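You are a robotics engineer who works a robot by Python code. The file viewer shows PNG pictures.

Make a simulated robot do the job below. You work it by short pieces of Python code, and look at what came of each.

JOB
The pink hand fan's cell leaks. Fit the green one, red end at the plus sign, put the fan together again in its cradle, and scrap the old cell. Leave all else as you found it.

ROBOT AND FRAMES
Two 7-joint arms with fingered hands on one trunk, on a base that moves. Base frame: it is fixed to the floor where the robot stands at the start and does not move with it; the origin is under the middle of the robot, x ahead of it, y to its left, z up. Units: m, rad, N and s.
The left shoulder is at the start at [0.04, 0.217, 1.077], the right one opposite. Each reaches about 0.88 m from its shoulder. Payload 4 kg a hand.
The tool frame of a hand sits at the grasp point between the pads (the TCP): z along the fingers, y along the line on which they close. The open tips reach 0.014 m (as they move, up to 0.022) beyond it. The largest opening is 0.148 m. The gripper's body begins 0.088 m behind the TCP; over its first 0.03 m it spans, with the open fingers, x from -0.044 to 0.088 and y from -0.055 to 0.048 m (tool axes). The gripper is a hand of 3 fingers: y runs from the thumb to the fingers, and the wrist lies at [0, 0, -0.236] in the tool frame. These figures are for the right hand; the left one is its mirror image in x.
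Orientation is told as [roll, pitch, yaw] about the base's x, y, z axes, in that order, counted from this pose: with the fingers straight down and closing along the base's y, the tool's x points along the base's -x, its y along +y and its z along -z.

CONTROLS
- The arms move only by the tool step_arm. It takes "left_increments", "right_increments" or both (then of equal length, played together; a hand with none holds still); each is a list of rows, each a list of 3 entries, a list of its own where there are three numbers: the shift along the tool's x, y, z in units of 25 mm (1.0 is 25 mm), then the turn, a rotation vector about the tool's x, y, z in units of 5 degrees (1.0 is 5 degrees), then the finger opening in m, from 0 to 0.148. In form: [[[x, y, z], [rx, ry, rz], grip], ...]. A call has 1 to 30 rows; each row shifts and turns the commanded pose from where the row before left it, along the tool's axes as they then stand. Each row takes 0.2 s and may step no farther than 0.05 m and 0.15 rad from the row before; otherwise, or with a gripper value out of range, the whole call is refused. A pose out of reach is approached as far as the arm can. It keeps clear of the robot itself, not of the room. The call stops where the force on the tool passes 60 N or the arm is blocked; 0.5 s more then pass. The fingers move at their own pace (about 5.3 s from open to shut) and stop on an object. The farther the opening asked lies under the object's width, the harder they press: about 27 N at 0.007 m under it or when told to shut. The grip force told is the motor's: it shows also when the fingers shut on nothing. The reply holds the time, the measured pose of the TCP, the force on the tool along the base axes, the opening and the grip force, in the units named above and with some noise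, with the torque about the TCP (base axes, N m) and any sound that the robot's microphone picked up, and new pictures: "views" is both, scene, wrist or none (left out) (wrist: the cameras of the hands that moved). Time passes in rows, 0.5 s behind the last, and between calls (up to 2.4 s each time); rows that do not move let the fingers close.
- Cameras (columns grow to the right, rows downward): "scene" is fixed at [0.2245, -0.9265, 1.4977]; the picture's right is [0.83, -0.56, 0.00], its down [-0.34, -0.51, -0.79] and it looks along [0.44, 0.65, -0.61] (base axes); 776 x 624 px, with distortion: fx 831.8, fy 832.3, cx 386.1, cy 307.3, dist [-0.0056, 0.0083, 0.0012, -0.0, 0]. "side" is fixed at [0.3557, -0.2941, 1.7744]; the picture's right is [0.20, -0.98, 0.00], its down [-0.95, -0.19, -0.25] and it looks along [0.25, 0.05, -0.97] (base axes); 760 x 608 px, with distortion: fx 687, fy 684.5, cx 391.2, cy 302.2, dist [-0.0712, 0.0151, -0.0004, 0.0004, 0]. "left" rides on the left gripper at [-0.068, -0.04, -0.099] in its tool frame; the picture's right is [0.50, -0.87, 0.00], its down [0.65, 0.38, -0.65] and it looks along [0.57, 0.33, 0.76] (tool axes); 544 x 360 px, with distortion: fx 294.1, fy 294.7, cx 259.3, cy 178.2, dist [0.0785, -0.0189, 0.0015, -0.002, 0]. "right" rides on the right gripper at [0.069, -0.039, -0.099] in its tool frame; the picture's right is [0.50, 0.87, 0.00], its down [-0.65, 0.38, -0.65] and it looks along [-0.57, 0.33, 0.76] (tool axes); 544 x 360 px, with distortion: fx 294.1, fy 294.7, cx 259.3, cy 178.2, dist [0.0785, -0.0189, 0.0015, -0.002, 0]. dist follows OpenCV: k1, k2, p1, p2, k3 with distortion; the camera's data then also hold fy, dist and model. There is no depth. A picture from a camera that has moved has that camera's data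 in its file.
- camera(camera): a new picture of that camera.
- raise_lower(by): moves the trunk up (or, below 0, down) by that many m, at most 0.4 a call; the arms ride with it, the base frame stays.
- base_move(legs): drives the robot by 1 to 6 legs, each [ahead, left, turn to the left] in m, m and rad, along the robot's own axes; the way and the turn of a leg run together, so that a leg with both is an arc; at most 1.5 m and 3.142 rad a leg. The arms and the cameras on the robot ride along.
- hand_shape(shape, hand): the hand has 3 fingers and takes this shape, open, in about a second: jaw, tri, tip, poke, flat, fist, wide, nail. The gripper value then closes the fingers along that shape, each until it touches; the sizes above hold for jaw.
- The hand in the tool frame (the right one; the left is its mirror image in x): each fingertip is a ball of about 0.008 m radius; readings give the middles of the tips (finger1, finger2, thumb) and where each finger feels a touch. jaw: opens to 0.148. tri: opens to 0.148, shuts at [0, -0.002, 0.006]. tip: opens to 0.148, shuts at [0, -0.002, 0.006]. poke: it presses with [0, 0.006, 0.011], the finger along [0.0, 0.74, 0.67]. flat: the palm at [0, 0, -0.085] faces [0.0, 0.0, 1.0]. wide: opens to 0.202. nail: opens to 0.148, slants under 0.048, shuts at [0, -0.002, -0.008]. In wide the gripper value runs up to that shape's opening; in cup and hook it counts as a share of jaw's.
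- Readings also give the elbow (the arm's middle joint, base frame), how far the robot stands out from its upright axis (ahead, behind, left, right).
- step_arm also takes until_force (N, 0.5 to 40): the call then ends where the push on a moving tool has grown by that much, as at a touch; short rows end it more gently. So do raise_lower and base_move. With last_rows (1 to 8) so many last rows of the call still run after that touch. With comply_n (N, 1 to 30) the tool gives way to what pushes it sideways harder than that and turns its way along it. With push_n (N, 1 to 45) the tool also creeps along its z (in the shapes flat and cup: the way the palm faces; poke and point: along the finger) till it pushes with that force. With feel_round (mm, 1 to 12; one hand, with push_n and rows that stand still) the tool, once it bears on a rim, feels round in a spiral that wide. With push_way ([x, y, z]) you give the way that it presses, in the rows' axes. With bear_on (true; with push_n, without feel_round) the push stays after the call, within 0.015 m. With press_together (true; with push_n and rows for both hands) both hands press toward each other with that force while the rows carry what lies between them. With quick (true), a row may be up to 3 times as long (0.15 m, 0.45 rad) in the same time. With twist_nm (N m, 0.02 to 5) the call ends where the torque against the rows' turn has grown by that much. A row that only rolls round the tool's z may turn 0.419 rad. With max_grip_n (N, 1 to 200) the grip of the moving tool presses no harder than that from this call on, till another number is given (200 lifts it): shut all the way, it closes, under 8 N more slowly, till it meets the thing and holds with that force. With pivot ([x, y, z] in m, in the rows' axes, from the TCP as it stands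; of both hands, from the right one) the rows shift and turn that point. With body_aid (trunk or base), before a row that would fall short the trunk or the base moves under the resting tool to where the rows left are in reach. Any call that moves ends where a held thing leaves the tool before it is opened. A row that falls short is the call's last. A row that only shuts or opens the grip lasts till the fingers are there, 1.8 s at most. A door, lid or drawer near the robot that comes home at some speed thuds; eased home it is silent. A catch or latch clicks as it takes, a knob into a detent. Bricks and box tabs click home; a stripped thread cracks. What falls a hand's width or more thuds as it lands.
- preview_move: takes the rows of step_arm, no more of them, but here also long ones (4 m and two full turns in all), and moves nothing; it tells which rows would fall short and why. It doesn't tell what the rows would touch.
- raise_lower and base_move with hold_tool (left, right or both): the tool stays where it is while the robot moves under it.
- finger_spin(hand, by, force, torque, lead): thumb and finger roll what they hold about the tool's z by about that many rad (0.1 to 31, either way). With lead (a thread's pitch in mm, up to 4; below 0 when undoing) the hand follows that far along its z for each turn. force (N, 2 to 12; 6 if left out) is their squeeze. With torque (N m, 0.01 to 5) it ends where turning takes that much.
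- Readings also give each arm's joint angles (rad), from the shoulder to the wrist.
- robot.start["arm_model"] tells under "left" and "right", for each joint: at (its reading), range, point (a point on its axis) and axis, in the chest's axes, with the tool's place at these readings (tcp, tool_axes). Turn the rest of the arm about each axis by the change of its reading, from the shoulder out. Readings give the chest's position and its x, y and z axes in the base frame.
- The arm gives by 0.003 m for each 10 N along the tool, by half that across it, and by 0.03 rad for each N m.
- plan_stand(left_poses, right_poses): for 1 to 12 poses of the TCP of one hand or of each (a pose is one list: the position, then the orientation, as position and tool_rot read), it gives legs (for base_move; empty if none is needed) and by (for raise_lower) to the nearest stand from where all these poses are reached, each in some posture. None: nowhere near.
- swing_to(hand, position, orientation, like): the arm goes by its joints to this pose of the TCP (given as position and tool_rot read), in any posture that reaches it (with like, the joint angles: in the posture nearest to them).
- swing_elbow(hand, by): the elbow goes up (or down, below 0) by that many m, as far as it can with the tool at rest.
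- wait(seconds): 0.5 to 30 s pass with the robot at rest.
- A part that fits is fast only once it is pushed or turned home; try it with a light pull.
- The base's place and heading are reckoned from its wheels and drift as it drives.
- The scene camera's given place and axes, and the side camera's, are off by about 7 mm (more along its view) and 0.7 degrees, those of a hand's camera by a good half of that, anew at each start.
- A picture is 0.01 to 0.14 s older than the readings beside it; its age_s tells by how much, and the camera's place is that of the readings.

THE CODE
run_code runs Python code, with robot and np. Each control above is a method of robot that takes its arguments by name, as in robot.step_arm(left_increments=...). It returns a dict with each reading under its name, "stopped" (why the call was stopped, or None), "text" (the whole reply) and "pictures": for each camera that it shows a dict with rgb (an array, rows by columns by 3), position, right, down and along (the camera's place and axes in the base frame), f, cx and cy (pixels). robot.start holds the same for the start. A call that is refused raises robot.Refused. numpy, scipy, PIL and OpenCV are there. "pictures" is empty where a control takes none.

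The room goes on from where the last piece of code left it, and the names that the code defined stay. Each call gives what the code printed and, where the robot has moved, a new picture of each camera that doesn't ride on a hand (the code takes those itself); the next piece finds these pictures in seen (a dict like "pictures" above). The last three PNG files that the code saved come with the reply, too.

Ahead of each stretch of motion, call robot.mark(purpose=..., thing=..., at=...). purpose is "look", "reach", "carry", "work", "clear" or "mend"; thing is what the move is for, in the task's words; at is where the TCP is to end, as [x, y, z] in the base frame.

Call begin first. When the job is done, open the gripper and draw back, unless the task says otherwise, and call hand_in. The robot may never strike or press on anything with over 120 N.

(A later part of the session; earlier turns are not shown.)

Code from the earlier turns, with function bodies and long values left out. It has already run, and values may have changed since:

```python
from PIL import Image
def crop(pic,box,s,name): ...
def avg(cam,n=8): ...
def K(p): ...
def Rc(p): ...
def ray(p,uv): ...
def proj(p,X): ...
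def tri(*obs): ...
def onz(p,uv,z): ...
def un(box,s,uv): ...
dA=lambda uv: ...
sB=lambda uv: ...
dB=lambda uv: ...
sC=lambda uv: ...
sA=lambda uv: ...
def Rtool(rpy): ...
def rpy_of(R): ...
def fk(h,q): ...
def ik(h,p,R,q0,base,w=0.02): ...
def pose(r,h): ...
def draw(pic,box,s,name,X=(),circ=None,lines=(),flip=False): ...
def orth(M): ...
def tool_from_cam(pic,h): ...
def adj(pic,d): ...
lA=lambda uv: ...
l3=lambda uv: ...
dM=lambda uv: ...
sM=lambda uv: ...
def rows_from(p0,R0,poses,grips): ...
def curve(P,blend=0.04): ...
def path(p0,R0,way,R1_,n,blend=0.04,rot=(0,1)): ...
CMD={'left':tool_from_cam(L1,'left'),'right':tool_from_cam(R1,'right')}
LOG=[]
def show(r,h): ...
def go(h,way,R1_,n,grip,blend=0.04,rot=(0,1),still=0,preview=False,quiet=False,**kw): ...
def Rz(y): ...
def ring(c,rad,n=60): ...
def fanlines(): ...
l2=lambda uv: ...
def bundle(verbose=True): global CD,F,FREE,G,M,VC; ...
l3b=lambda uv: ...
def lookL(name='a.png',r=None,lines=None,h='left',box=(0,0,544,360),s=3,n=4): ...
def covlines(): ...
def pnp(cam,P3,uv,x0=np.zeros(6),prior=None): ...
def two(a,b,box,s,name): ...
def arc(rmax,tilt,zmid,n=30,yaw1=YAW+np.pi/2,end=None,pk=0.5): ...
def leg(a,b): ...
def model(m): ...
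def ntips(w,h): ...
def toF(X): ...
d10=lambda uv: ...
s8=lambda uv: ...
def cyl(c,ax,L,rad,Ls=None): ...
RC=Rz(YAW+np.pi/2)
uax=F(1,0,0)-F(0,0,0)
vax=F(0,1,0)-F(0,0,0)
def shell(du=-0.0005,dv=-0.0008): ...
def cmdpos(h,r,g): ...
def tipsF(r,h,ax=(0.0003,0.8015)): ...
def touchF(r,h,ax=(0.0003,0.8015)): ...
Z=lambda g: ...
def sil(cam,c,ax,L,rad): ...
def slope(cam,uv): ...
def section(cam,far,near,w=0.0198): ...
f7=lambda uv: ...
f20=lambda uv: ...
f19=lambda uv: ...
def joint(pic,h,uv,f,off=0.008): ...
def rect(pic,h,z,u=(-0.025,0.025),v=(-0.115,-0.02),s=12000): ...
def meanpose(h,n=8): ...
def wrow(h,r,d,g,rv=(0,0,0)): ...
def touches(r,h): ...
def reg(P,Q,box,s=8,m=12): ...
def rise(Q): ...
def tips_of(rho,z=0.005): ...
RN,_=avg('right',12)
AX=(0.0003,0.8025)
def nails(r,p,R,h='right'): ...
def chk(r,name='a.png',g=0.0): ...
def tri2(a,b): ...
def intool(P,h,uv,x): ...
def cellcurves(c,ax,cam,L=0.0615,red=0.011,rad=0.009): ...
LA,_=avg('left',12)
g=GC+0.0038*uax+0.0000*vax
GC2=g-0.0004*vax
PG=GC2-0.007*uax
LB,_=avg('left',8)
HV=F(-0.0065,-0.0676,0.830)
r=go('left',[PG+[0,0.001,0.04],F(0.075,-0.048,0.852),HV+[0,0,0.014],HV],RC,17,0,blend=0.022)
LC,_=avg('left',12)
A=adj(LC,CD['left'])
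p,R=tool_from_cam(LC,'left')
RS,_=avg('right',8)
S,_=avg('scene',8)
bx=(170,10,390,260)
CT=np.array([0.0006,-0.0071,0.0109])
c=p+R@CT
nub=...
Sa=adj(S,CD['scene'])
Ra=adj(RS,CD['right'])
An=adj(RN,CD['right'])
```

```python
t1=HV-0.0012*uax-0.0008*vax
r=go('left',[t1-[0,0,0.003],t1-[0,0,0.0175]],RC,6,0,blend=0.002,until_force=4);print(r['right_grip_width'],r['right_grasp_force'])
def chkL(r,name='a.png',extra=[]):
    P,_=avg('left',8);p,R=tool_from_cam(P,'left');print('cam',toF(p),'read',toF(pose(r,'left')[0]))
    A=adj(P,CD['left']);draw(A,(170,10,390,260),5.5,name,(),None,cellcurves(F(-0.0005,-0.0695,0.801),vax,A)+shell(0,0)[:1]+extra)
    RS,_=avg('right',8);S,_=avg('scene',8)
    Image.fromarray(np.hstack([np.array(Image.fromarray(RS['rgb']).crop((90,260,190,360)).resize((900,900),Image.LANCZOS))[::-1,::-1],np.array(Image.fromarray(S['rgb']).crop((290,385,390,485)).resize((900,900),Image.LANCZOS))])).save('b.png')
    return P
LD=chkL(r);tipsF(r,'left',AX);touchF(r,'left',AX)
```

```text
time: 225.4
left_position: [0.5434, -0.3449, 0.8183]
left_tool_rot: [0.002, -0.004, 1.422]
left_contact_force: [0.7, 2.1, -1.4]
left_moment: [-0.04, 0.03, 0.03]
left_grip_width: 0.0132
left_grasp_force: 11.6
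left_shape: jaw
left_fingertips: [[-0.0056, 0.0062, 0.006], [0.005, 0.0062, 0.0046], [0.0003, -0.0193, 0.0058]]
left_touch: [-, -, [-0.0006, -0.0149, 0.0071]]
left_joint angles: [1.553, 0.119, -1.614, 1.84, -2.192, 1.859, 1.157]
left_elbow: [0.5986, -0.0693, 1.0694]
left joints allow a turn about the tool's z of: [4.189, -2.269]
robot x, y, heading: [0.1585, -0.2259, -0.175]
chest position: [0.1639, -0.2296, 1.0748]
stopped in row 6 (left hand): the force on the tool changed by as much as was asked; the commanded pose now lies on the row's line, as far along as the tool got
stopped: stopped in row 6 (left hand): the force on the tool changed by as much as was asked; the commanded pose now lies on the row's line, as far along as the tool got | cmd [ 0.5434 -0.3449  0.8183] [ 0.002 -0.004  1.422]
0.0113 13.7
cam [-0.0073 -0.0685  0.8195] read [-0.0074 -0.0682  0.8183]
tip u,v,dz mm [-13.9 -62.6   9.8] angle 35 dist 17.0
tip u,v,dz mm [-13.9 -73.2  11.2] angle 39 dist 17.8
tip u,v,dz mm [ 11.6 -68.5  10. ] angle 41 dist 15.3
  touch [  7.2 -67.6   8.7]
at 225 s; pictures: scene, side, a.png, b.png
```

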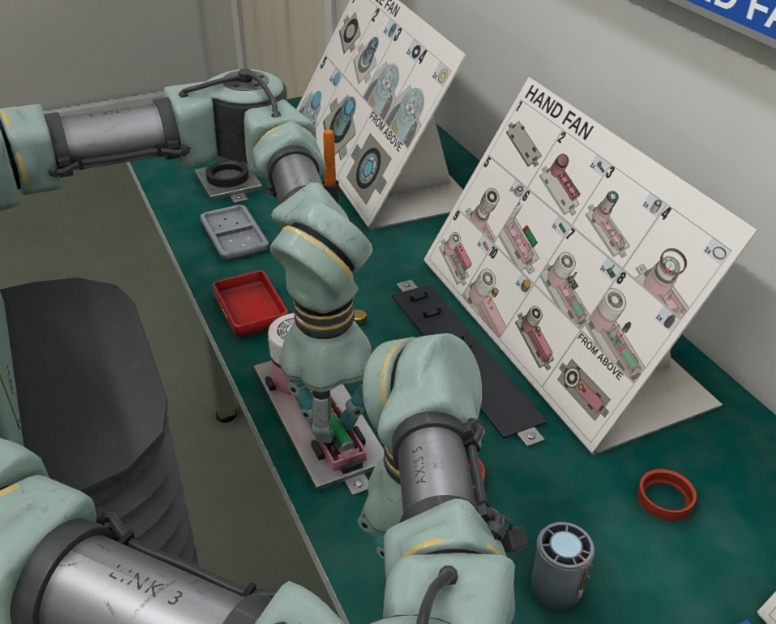

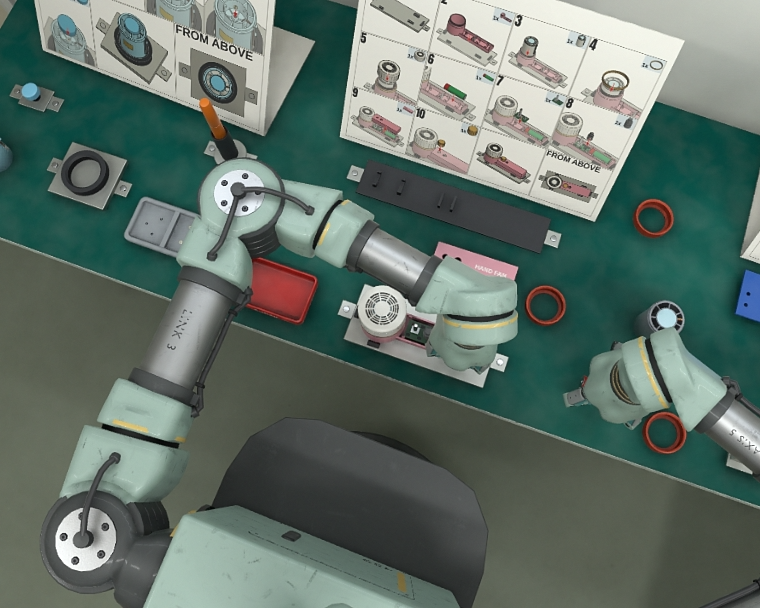

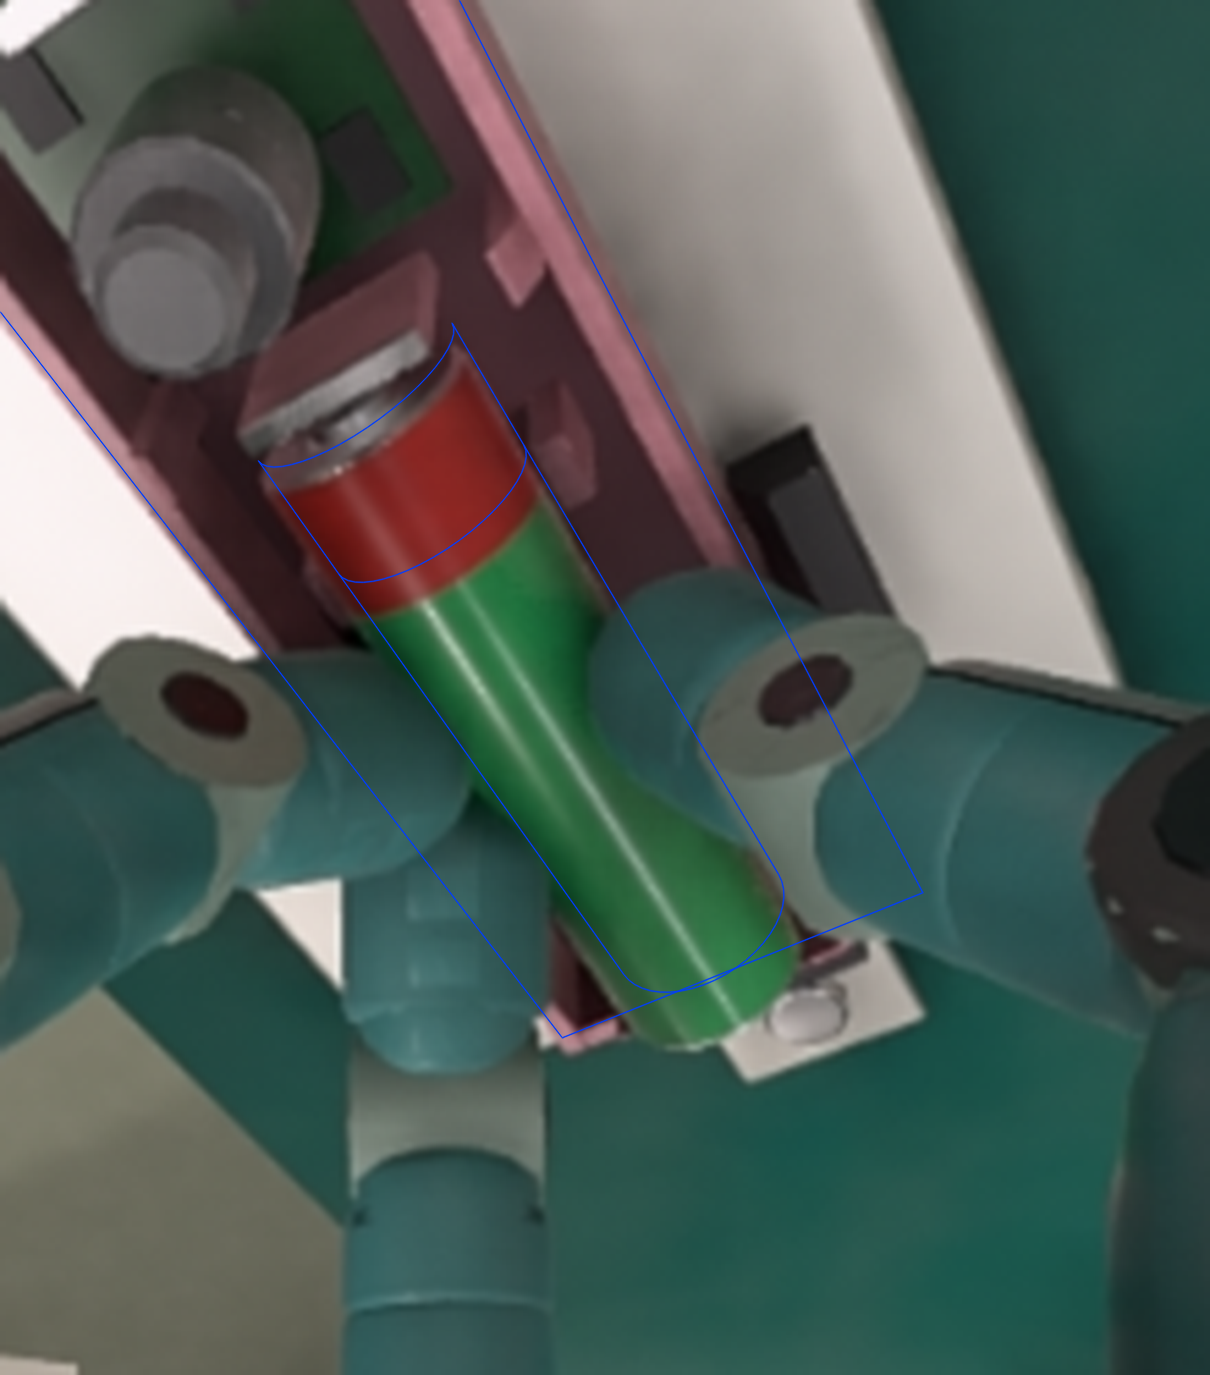

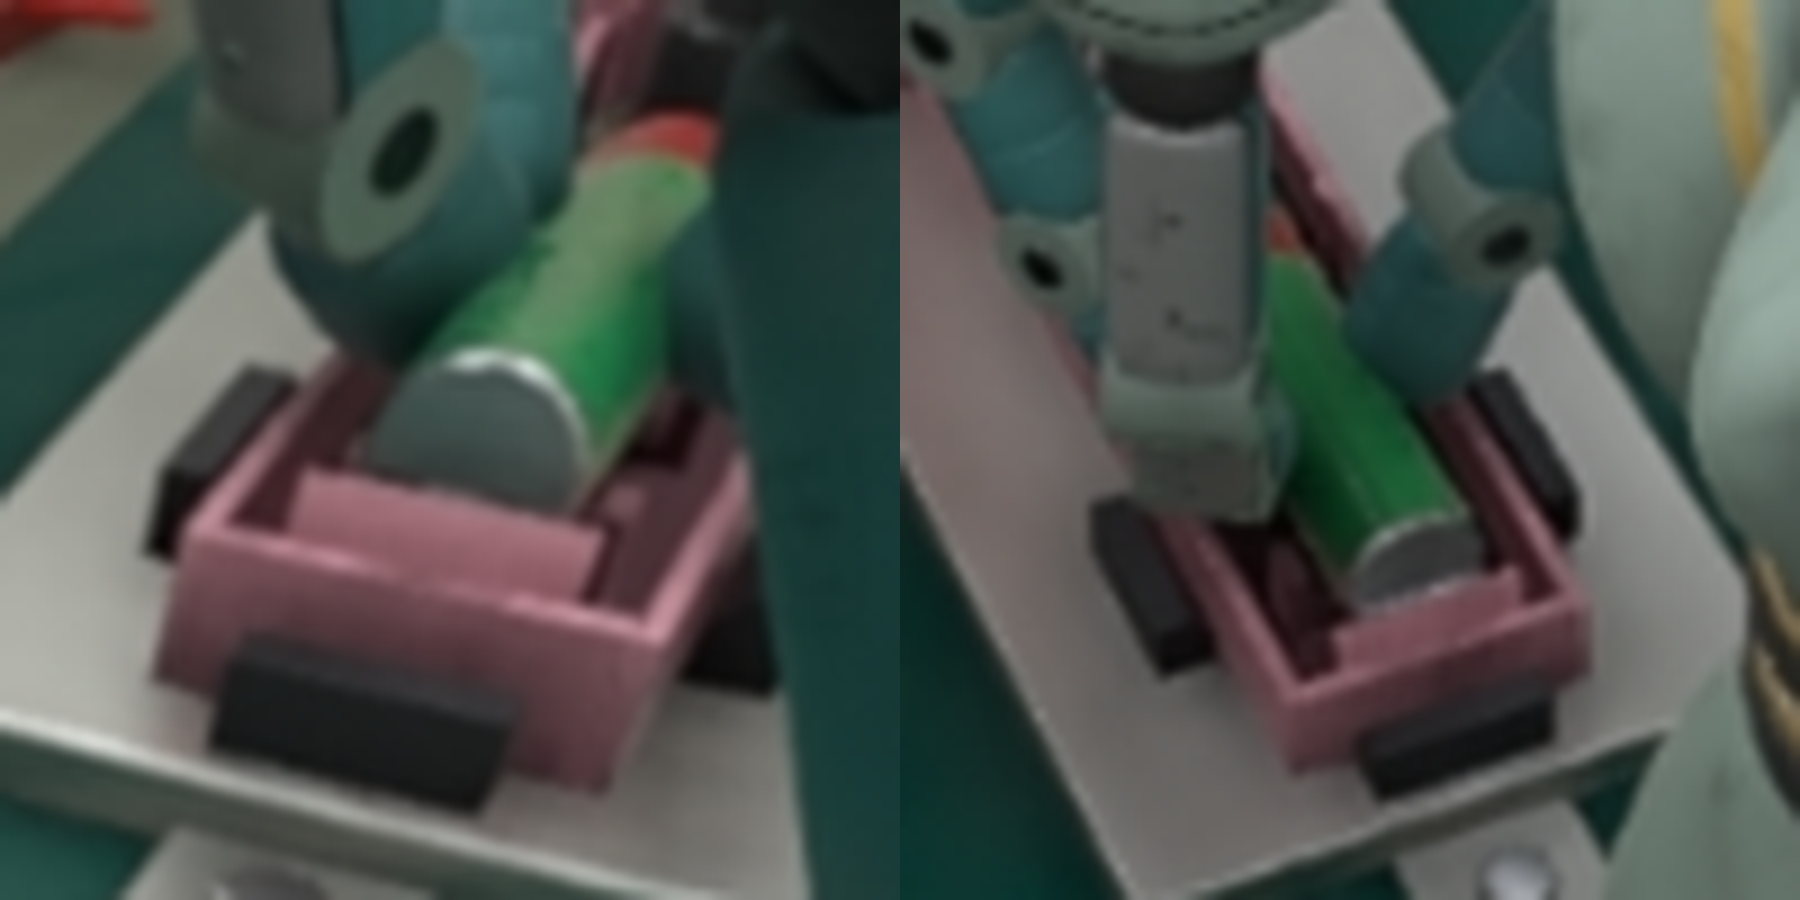

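```python
robot.mark(purpose='work',thing='green cell',at=list(map(float,F(-0.0073,-0.0678,0.815))))
r=robot.step_arm(left_increments=[wrow('left',r,0.0007*vax,0)]+[Z(0)]*3,push_n=10);LOG.append(r);show(r,'left')
LE=chkL(r);tipsF(r,'left',AX);touchF(r,'left',AX);print(toF(cmdpos('left',r,0)))
```

```text
time: 226.4
left_position: [0.5439, -0.3449, 0.8147]
left_tool_rot: [-0.003, -0.001, 1.422]
left_contact_force: [-0.4, -0.2, 8.0]
left_mean force: [-0.42, 0.88, 7.17]
left_moment: [-0.02, 0.01, 0.01]
left_grip_width: 0.0134
left_grasp_force: 12.1
left_shape: jaw
left_fingertips: [[-0.0058, 0.0065, 0.0053], [0.005, 0.0062, 0.0046], [0.0003, -0.0193, 0.0058]]
left_touch: [-, -, [0.0007, -0.016, 0.0076]]
left_joint angles: [1.546, 0.122, -1.618, 1.841, -2.201, 1.85, 1.159]
left_elbow: [0.5974, -0.071, 1.0659]
left joints allow a turn about the tool's z of: [4.363, -2.269]
robot x, y, heading: [0.1585, -0.226, -0.175]
chest position: [0.1638, -0.2293, 1.0756]
stopped: None | cmd [ 0.5434 -0.3449  0.8183] [ 0.002 -0.004  1.422]
cam [-0.0068 -0.0675  0.8154] read [-0.0069 -0.0681  0.8147]
tip u,v,dz mm [-13.6 -62.3   6.9] angle 27 dist 15.3
tip u,v,dz mm [-13.3 -73.1   7.6] angle 30 dist 15.3
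tip u,v,dz mm [ 12.2 -68.4   6.5] angle 28 dist 13.8
  touch [  8.9 -68.8   4.6]
[-0.0065 -0.067   0.8119]
at 226 s; pictures: scene, side, a.png, b.png
```

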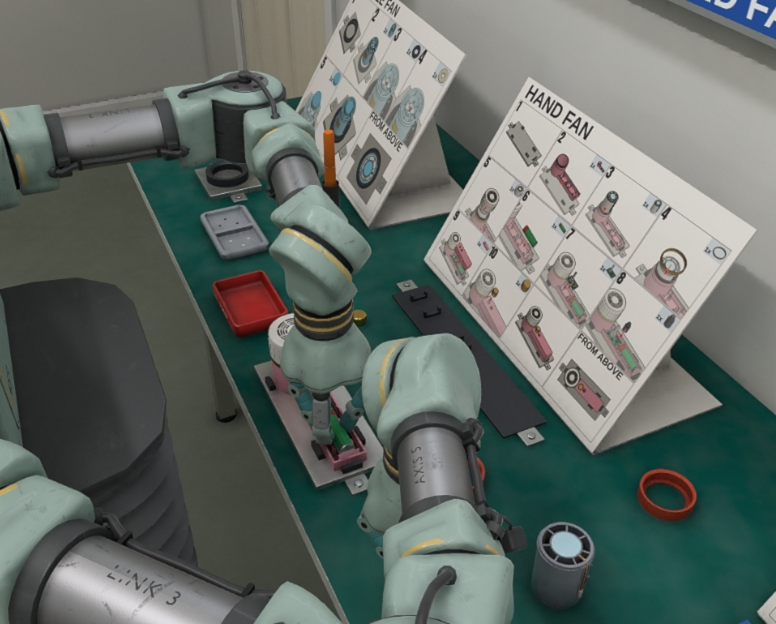

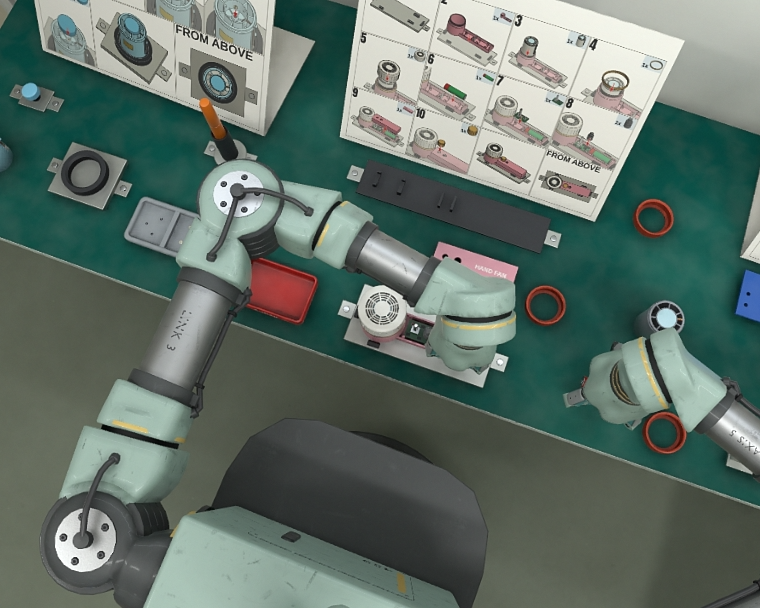

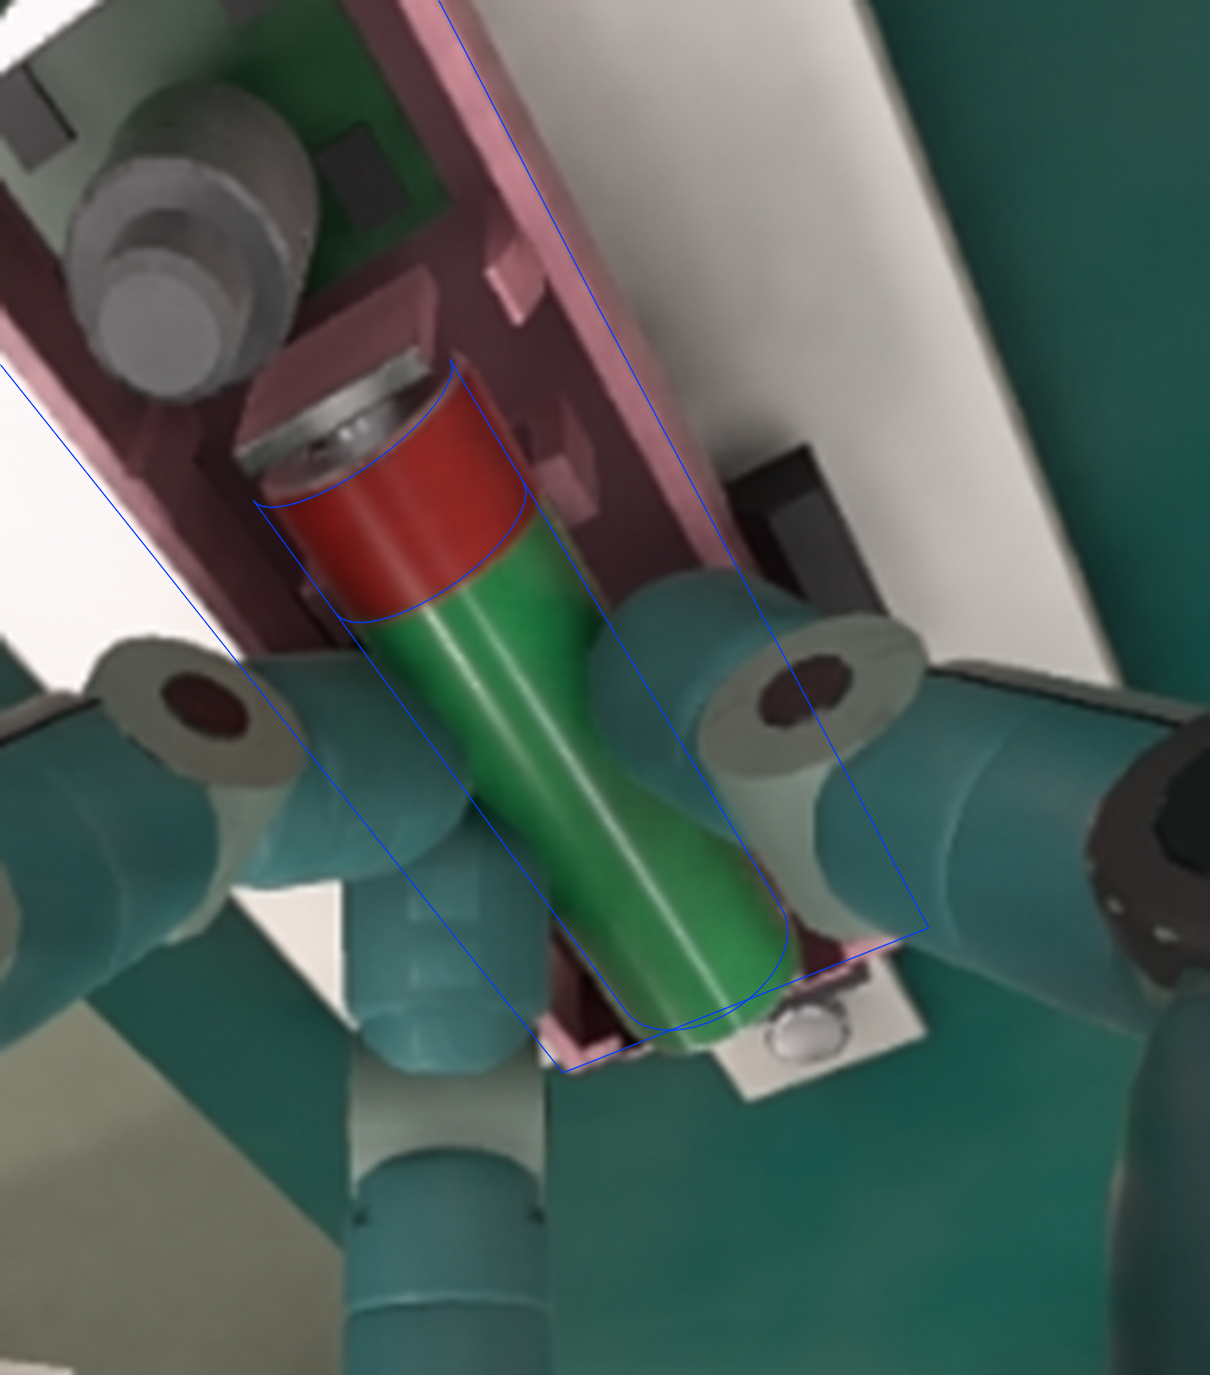

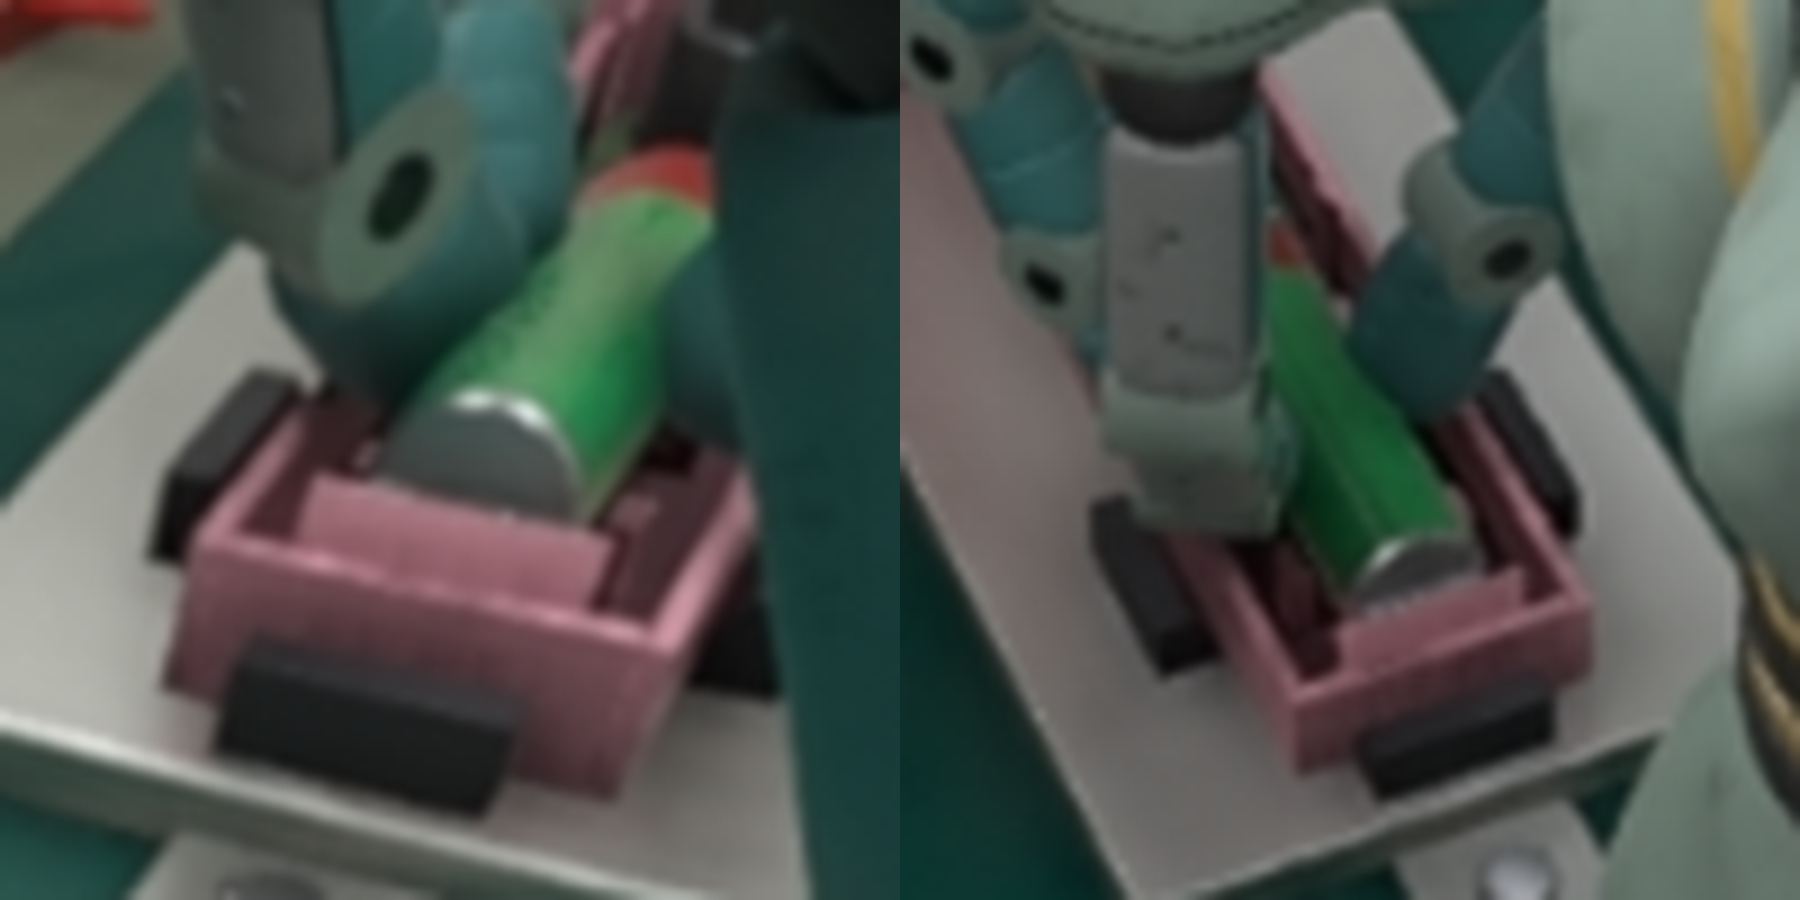

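```python
r=robot.step_arm(left_increments=[Z(0)]*4,push_n=18);LOG.append(r);show(r,'left')
LF=chkL(r);tipsF(r,'left',AX);touchF(r,'left',AX);print(toF(cmdpos('left',r,0)))
```

```text
time: 227.4
left_position: [0.5432, -0.3449, 0.8145]
left_tool_rot: [-0.001, 0.001, 1.422]
left_contact_force: [-1.3, 1.0, 17.4]
left_mean force: [-0.22, 0.54, 13.59]
left_moment: [0.05, 0.06, 0.04]
left_grip_width: 0.0137
left_grasp_force: 11.2
left_shape: jaw
left_fingertips: [[-0.0055, 0.0053, 0.0045], [0.0055, 0.005, 0.0049], [0.0003, -0.0193, 0.0058]]
left_touch: [-, -, [-0.0002, -0.0162, 0.0074]]
left_joint angles: [1.545, 0.122, -1.62, 1.838, -2.201, 1.848, 1.157]
left_elbow: [0.6005, -0.0685, 1.0654]
left joints allow a turn about the tool's z of: [4.363, -2.269]
robot x, y, heading: [0.1585, -0.226, -0.175]
chest position: [0.1627, -0.2281, 1.0751]
stopped: None | cmd [ 0.5434 -0.3449  0.8183] [ 0.002 -0.004  1.422]
cam [-0.0077 -0.0671  0.8148] read [-0.0076 -0.0682  0.8145]
tip u,v,dz mm [-13.1 -62.7   7.5] angle 30 dist 15.1
tip u,v,dz mm [-12.8 -73.7   7.1] angle 29 dist 14.7
tip u,v,dz mm [ 11.5 -68.6   6.2] angle 29 dist 13.0
  touch [  8.4 -68.1   4.6]
[-0.0066 -0.0666  0.8067]
at 227 s; pictures: scene, side, a.png, b.png
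```

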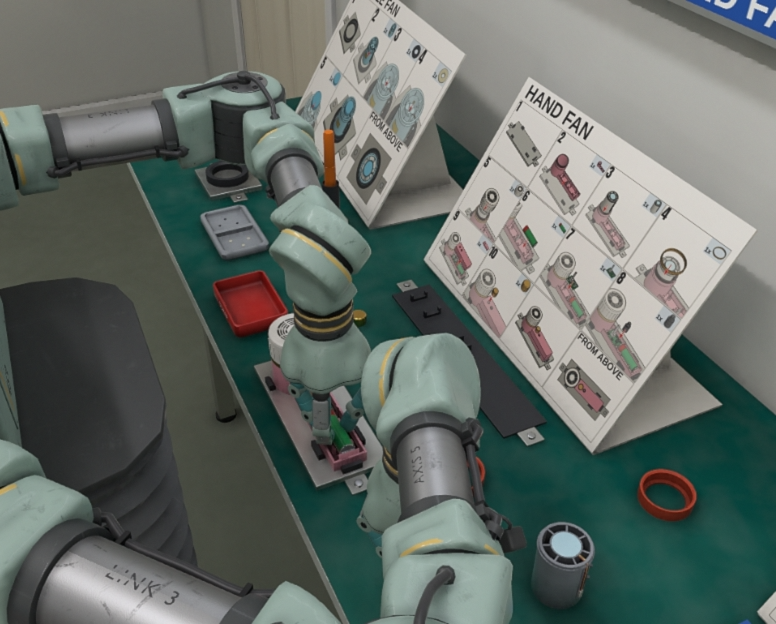

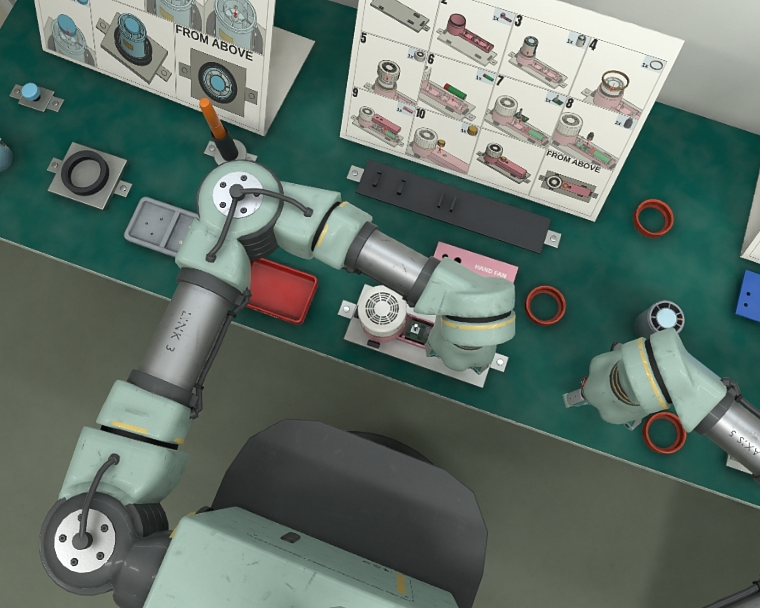

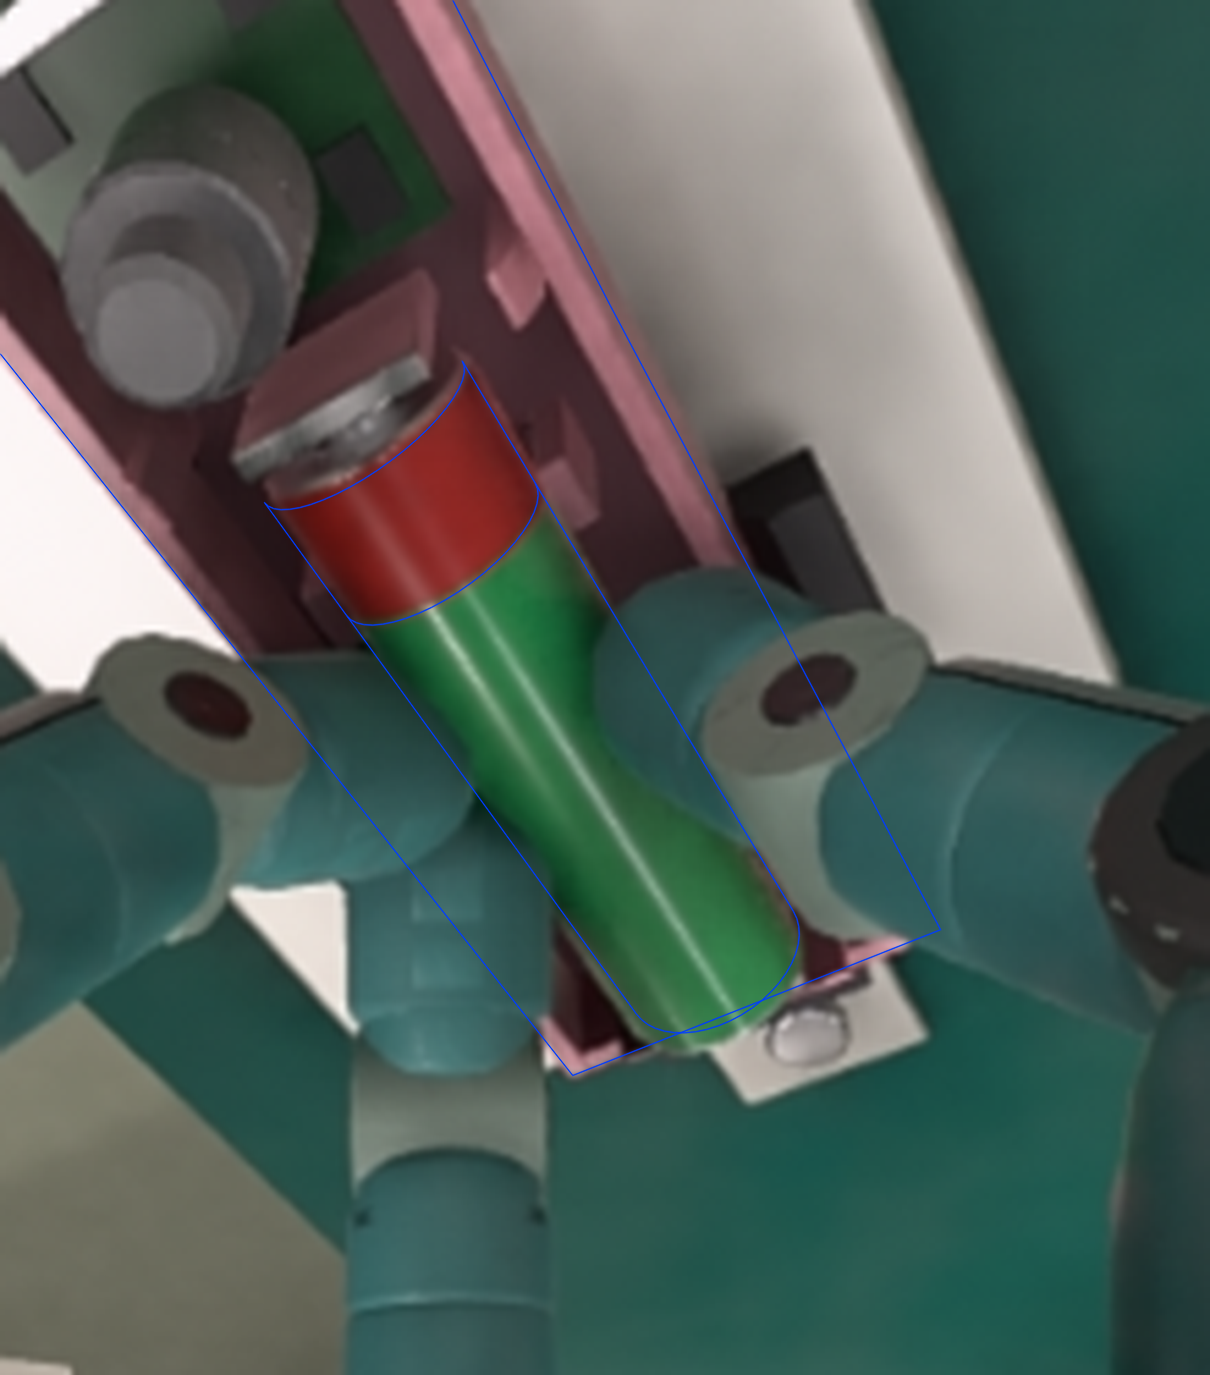

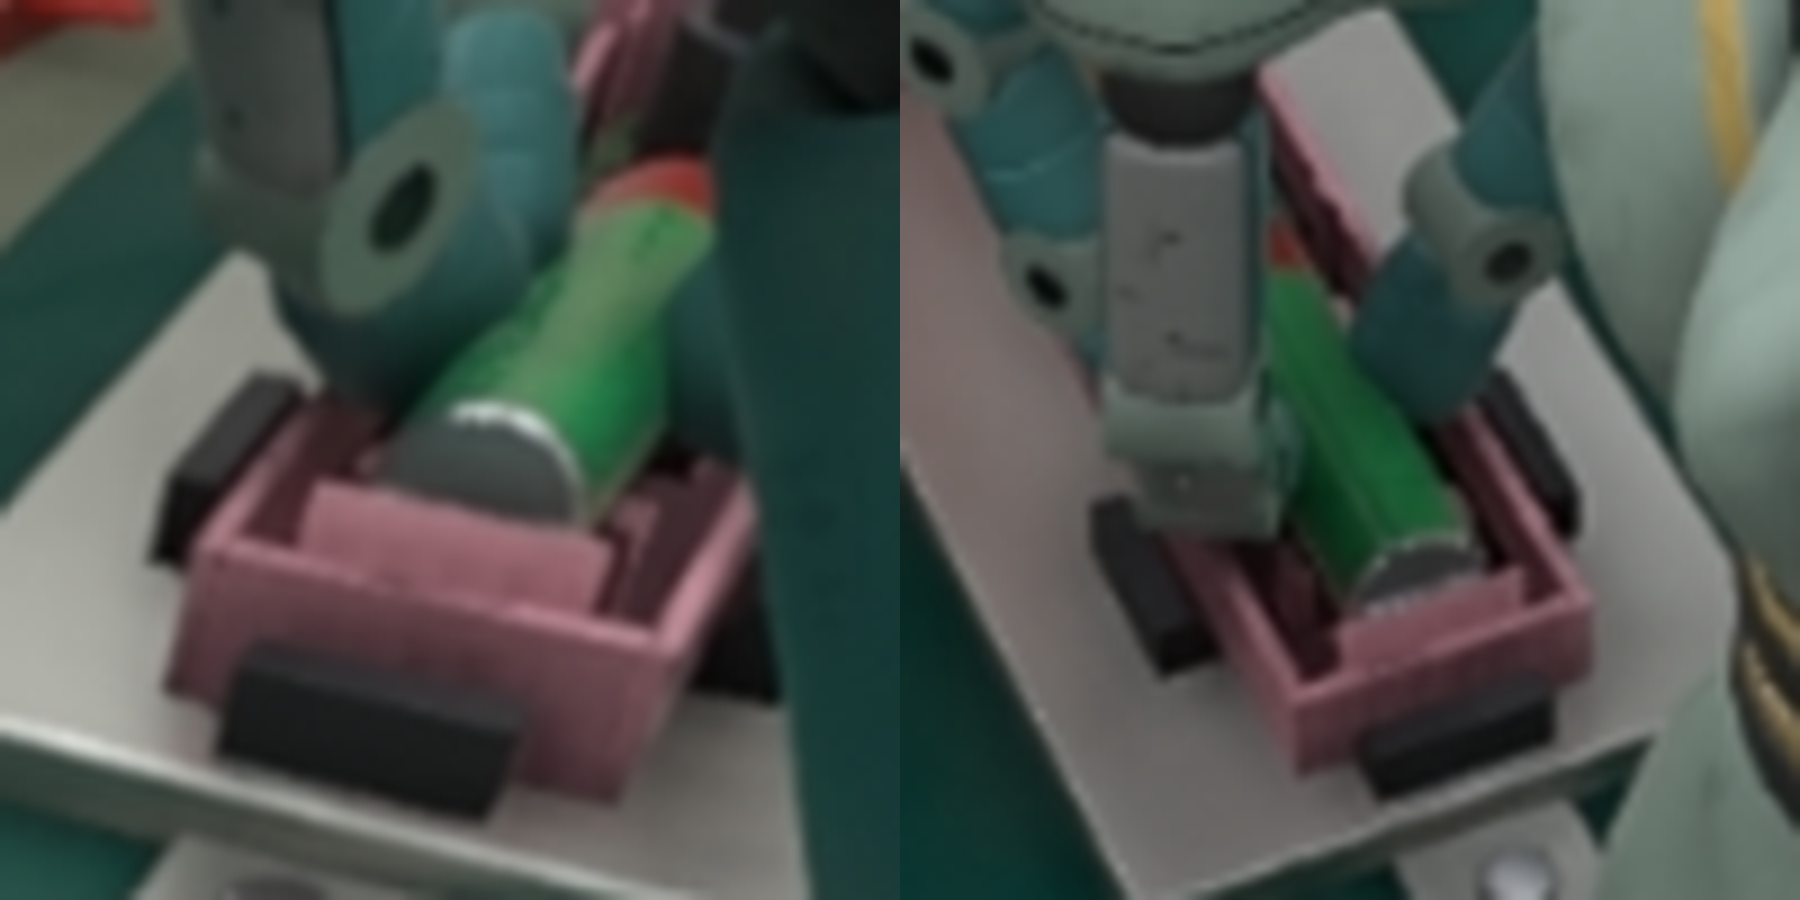

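```python
p0=F(-0.0066,-0.0668,0.8067)
ps=[(F(-0.007,-0.0675,0.815),RC),(F(-0.007,-0.0675,0.818),RC),(F(-0.0055,-0.0682,0.825),RC),(F(-0.003,-0.069,0.8295),RC),(F(-0.0022,-0.0692,0.8295),RC),(F(-0.0022,-0.0692,0.8292),RC),(F(-0.0022,-0.0692,0.8288),RC)]
robot.mark(purpose='work',thing='green cell',at=list(map(float,F(-0.0022,-0.0692,0.824))))
r=robot.step_arm(left_increments=rows_from(p0,RC,ps,[0.024]*3+[0.0]*4));LOG.append(r);CMD['left']=ps[-1] if not r['stopped'] else pose(r,'left');show(r,'left')
LG=chkL(r);tipsF(r,'left',AX);touchF(r,'left',AX)
```

```text
time: 229.4
left_position: [0.5474, -0.3481, 0.8282]
left_tool_rot: [0.0, -0.003, 1.42]
left_contact_force: [0.0, -0.3, 0.9]
left_moment: [-0.01, 0.02, -0.01]
left_grip_width: 0.0083
left_grasp_force: 0.1
left_shape: jaw
left_fingertips: [[-0.0112, 0.0076, 0.006], [0.0044, 0.0024, 0.0062], [-0.0001, -0.0147, 0.0062]]
left_joint angles: [1.574, 0.115, -1.606, 1.82, -2.173, 1.864, 1.136]
left_elbow: [0.5965, -0.072, 1.0772]
left joints allow a turn about the tool's z of: [4.189, -2.269]
robot x, y, heading: [0.1585, -0.226, -0.175]
chest position: [0.1643, -0.2293, 1.0756]
stopped: None | cmd [ 0.5484 -0.3466  0.8288] [0.     0.     1.4221]
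cam [-0.001  -0.0703  0.8283] read [-0.0029 -0.0708  0.8282]
tip u,v,dz mm [-10.8 -59.6  19.7] angle 61 dist 22.5
tip u,v,dz mm [ -5.6 -75.2  19.5] angle 74 dist 20.3
tip u,v,dz mm [ 11.5 -70.7  19.5] angle 60 dist 22.6
at 230 s; pictures: scene, side, a.png, b.png
```

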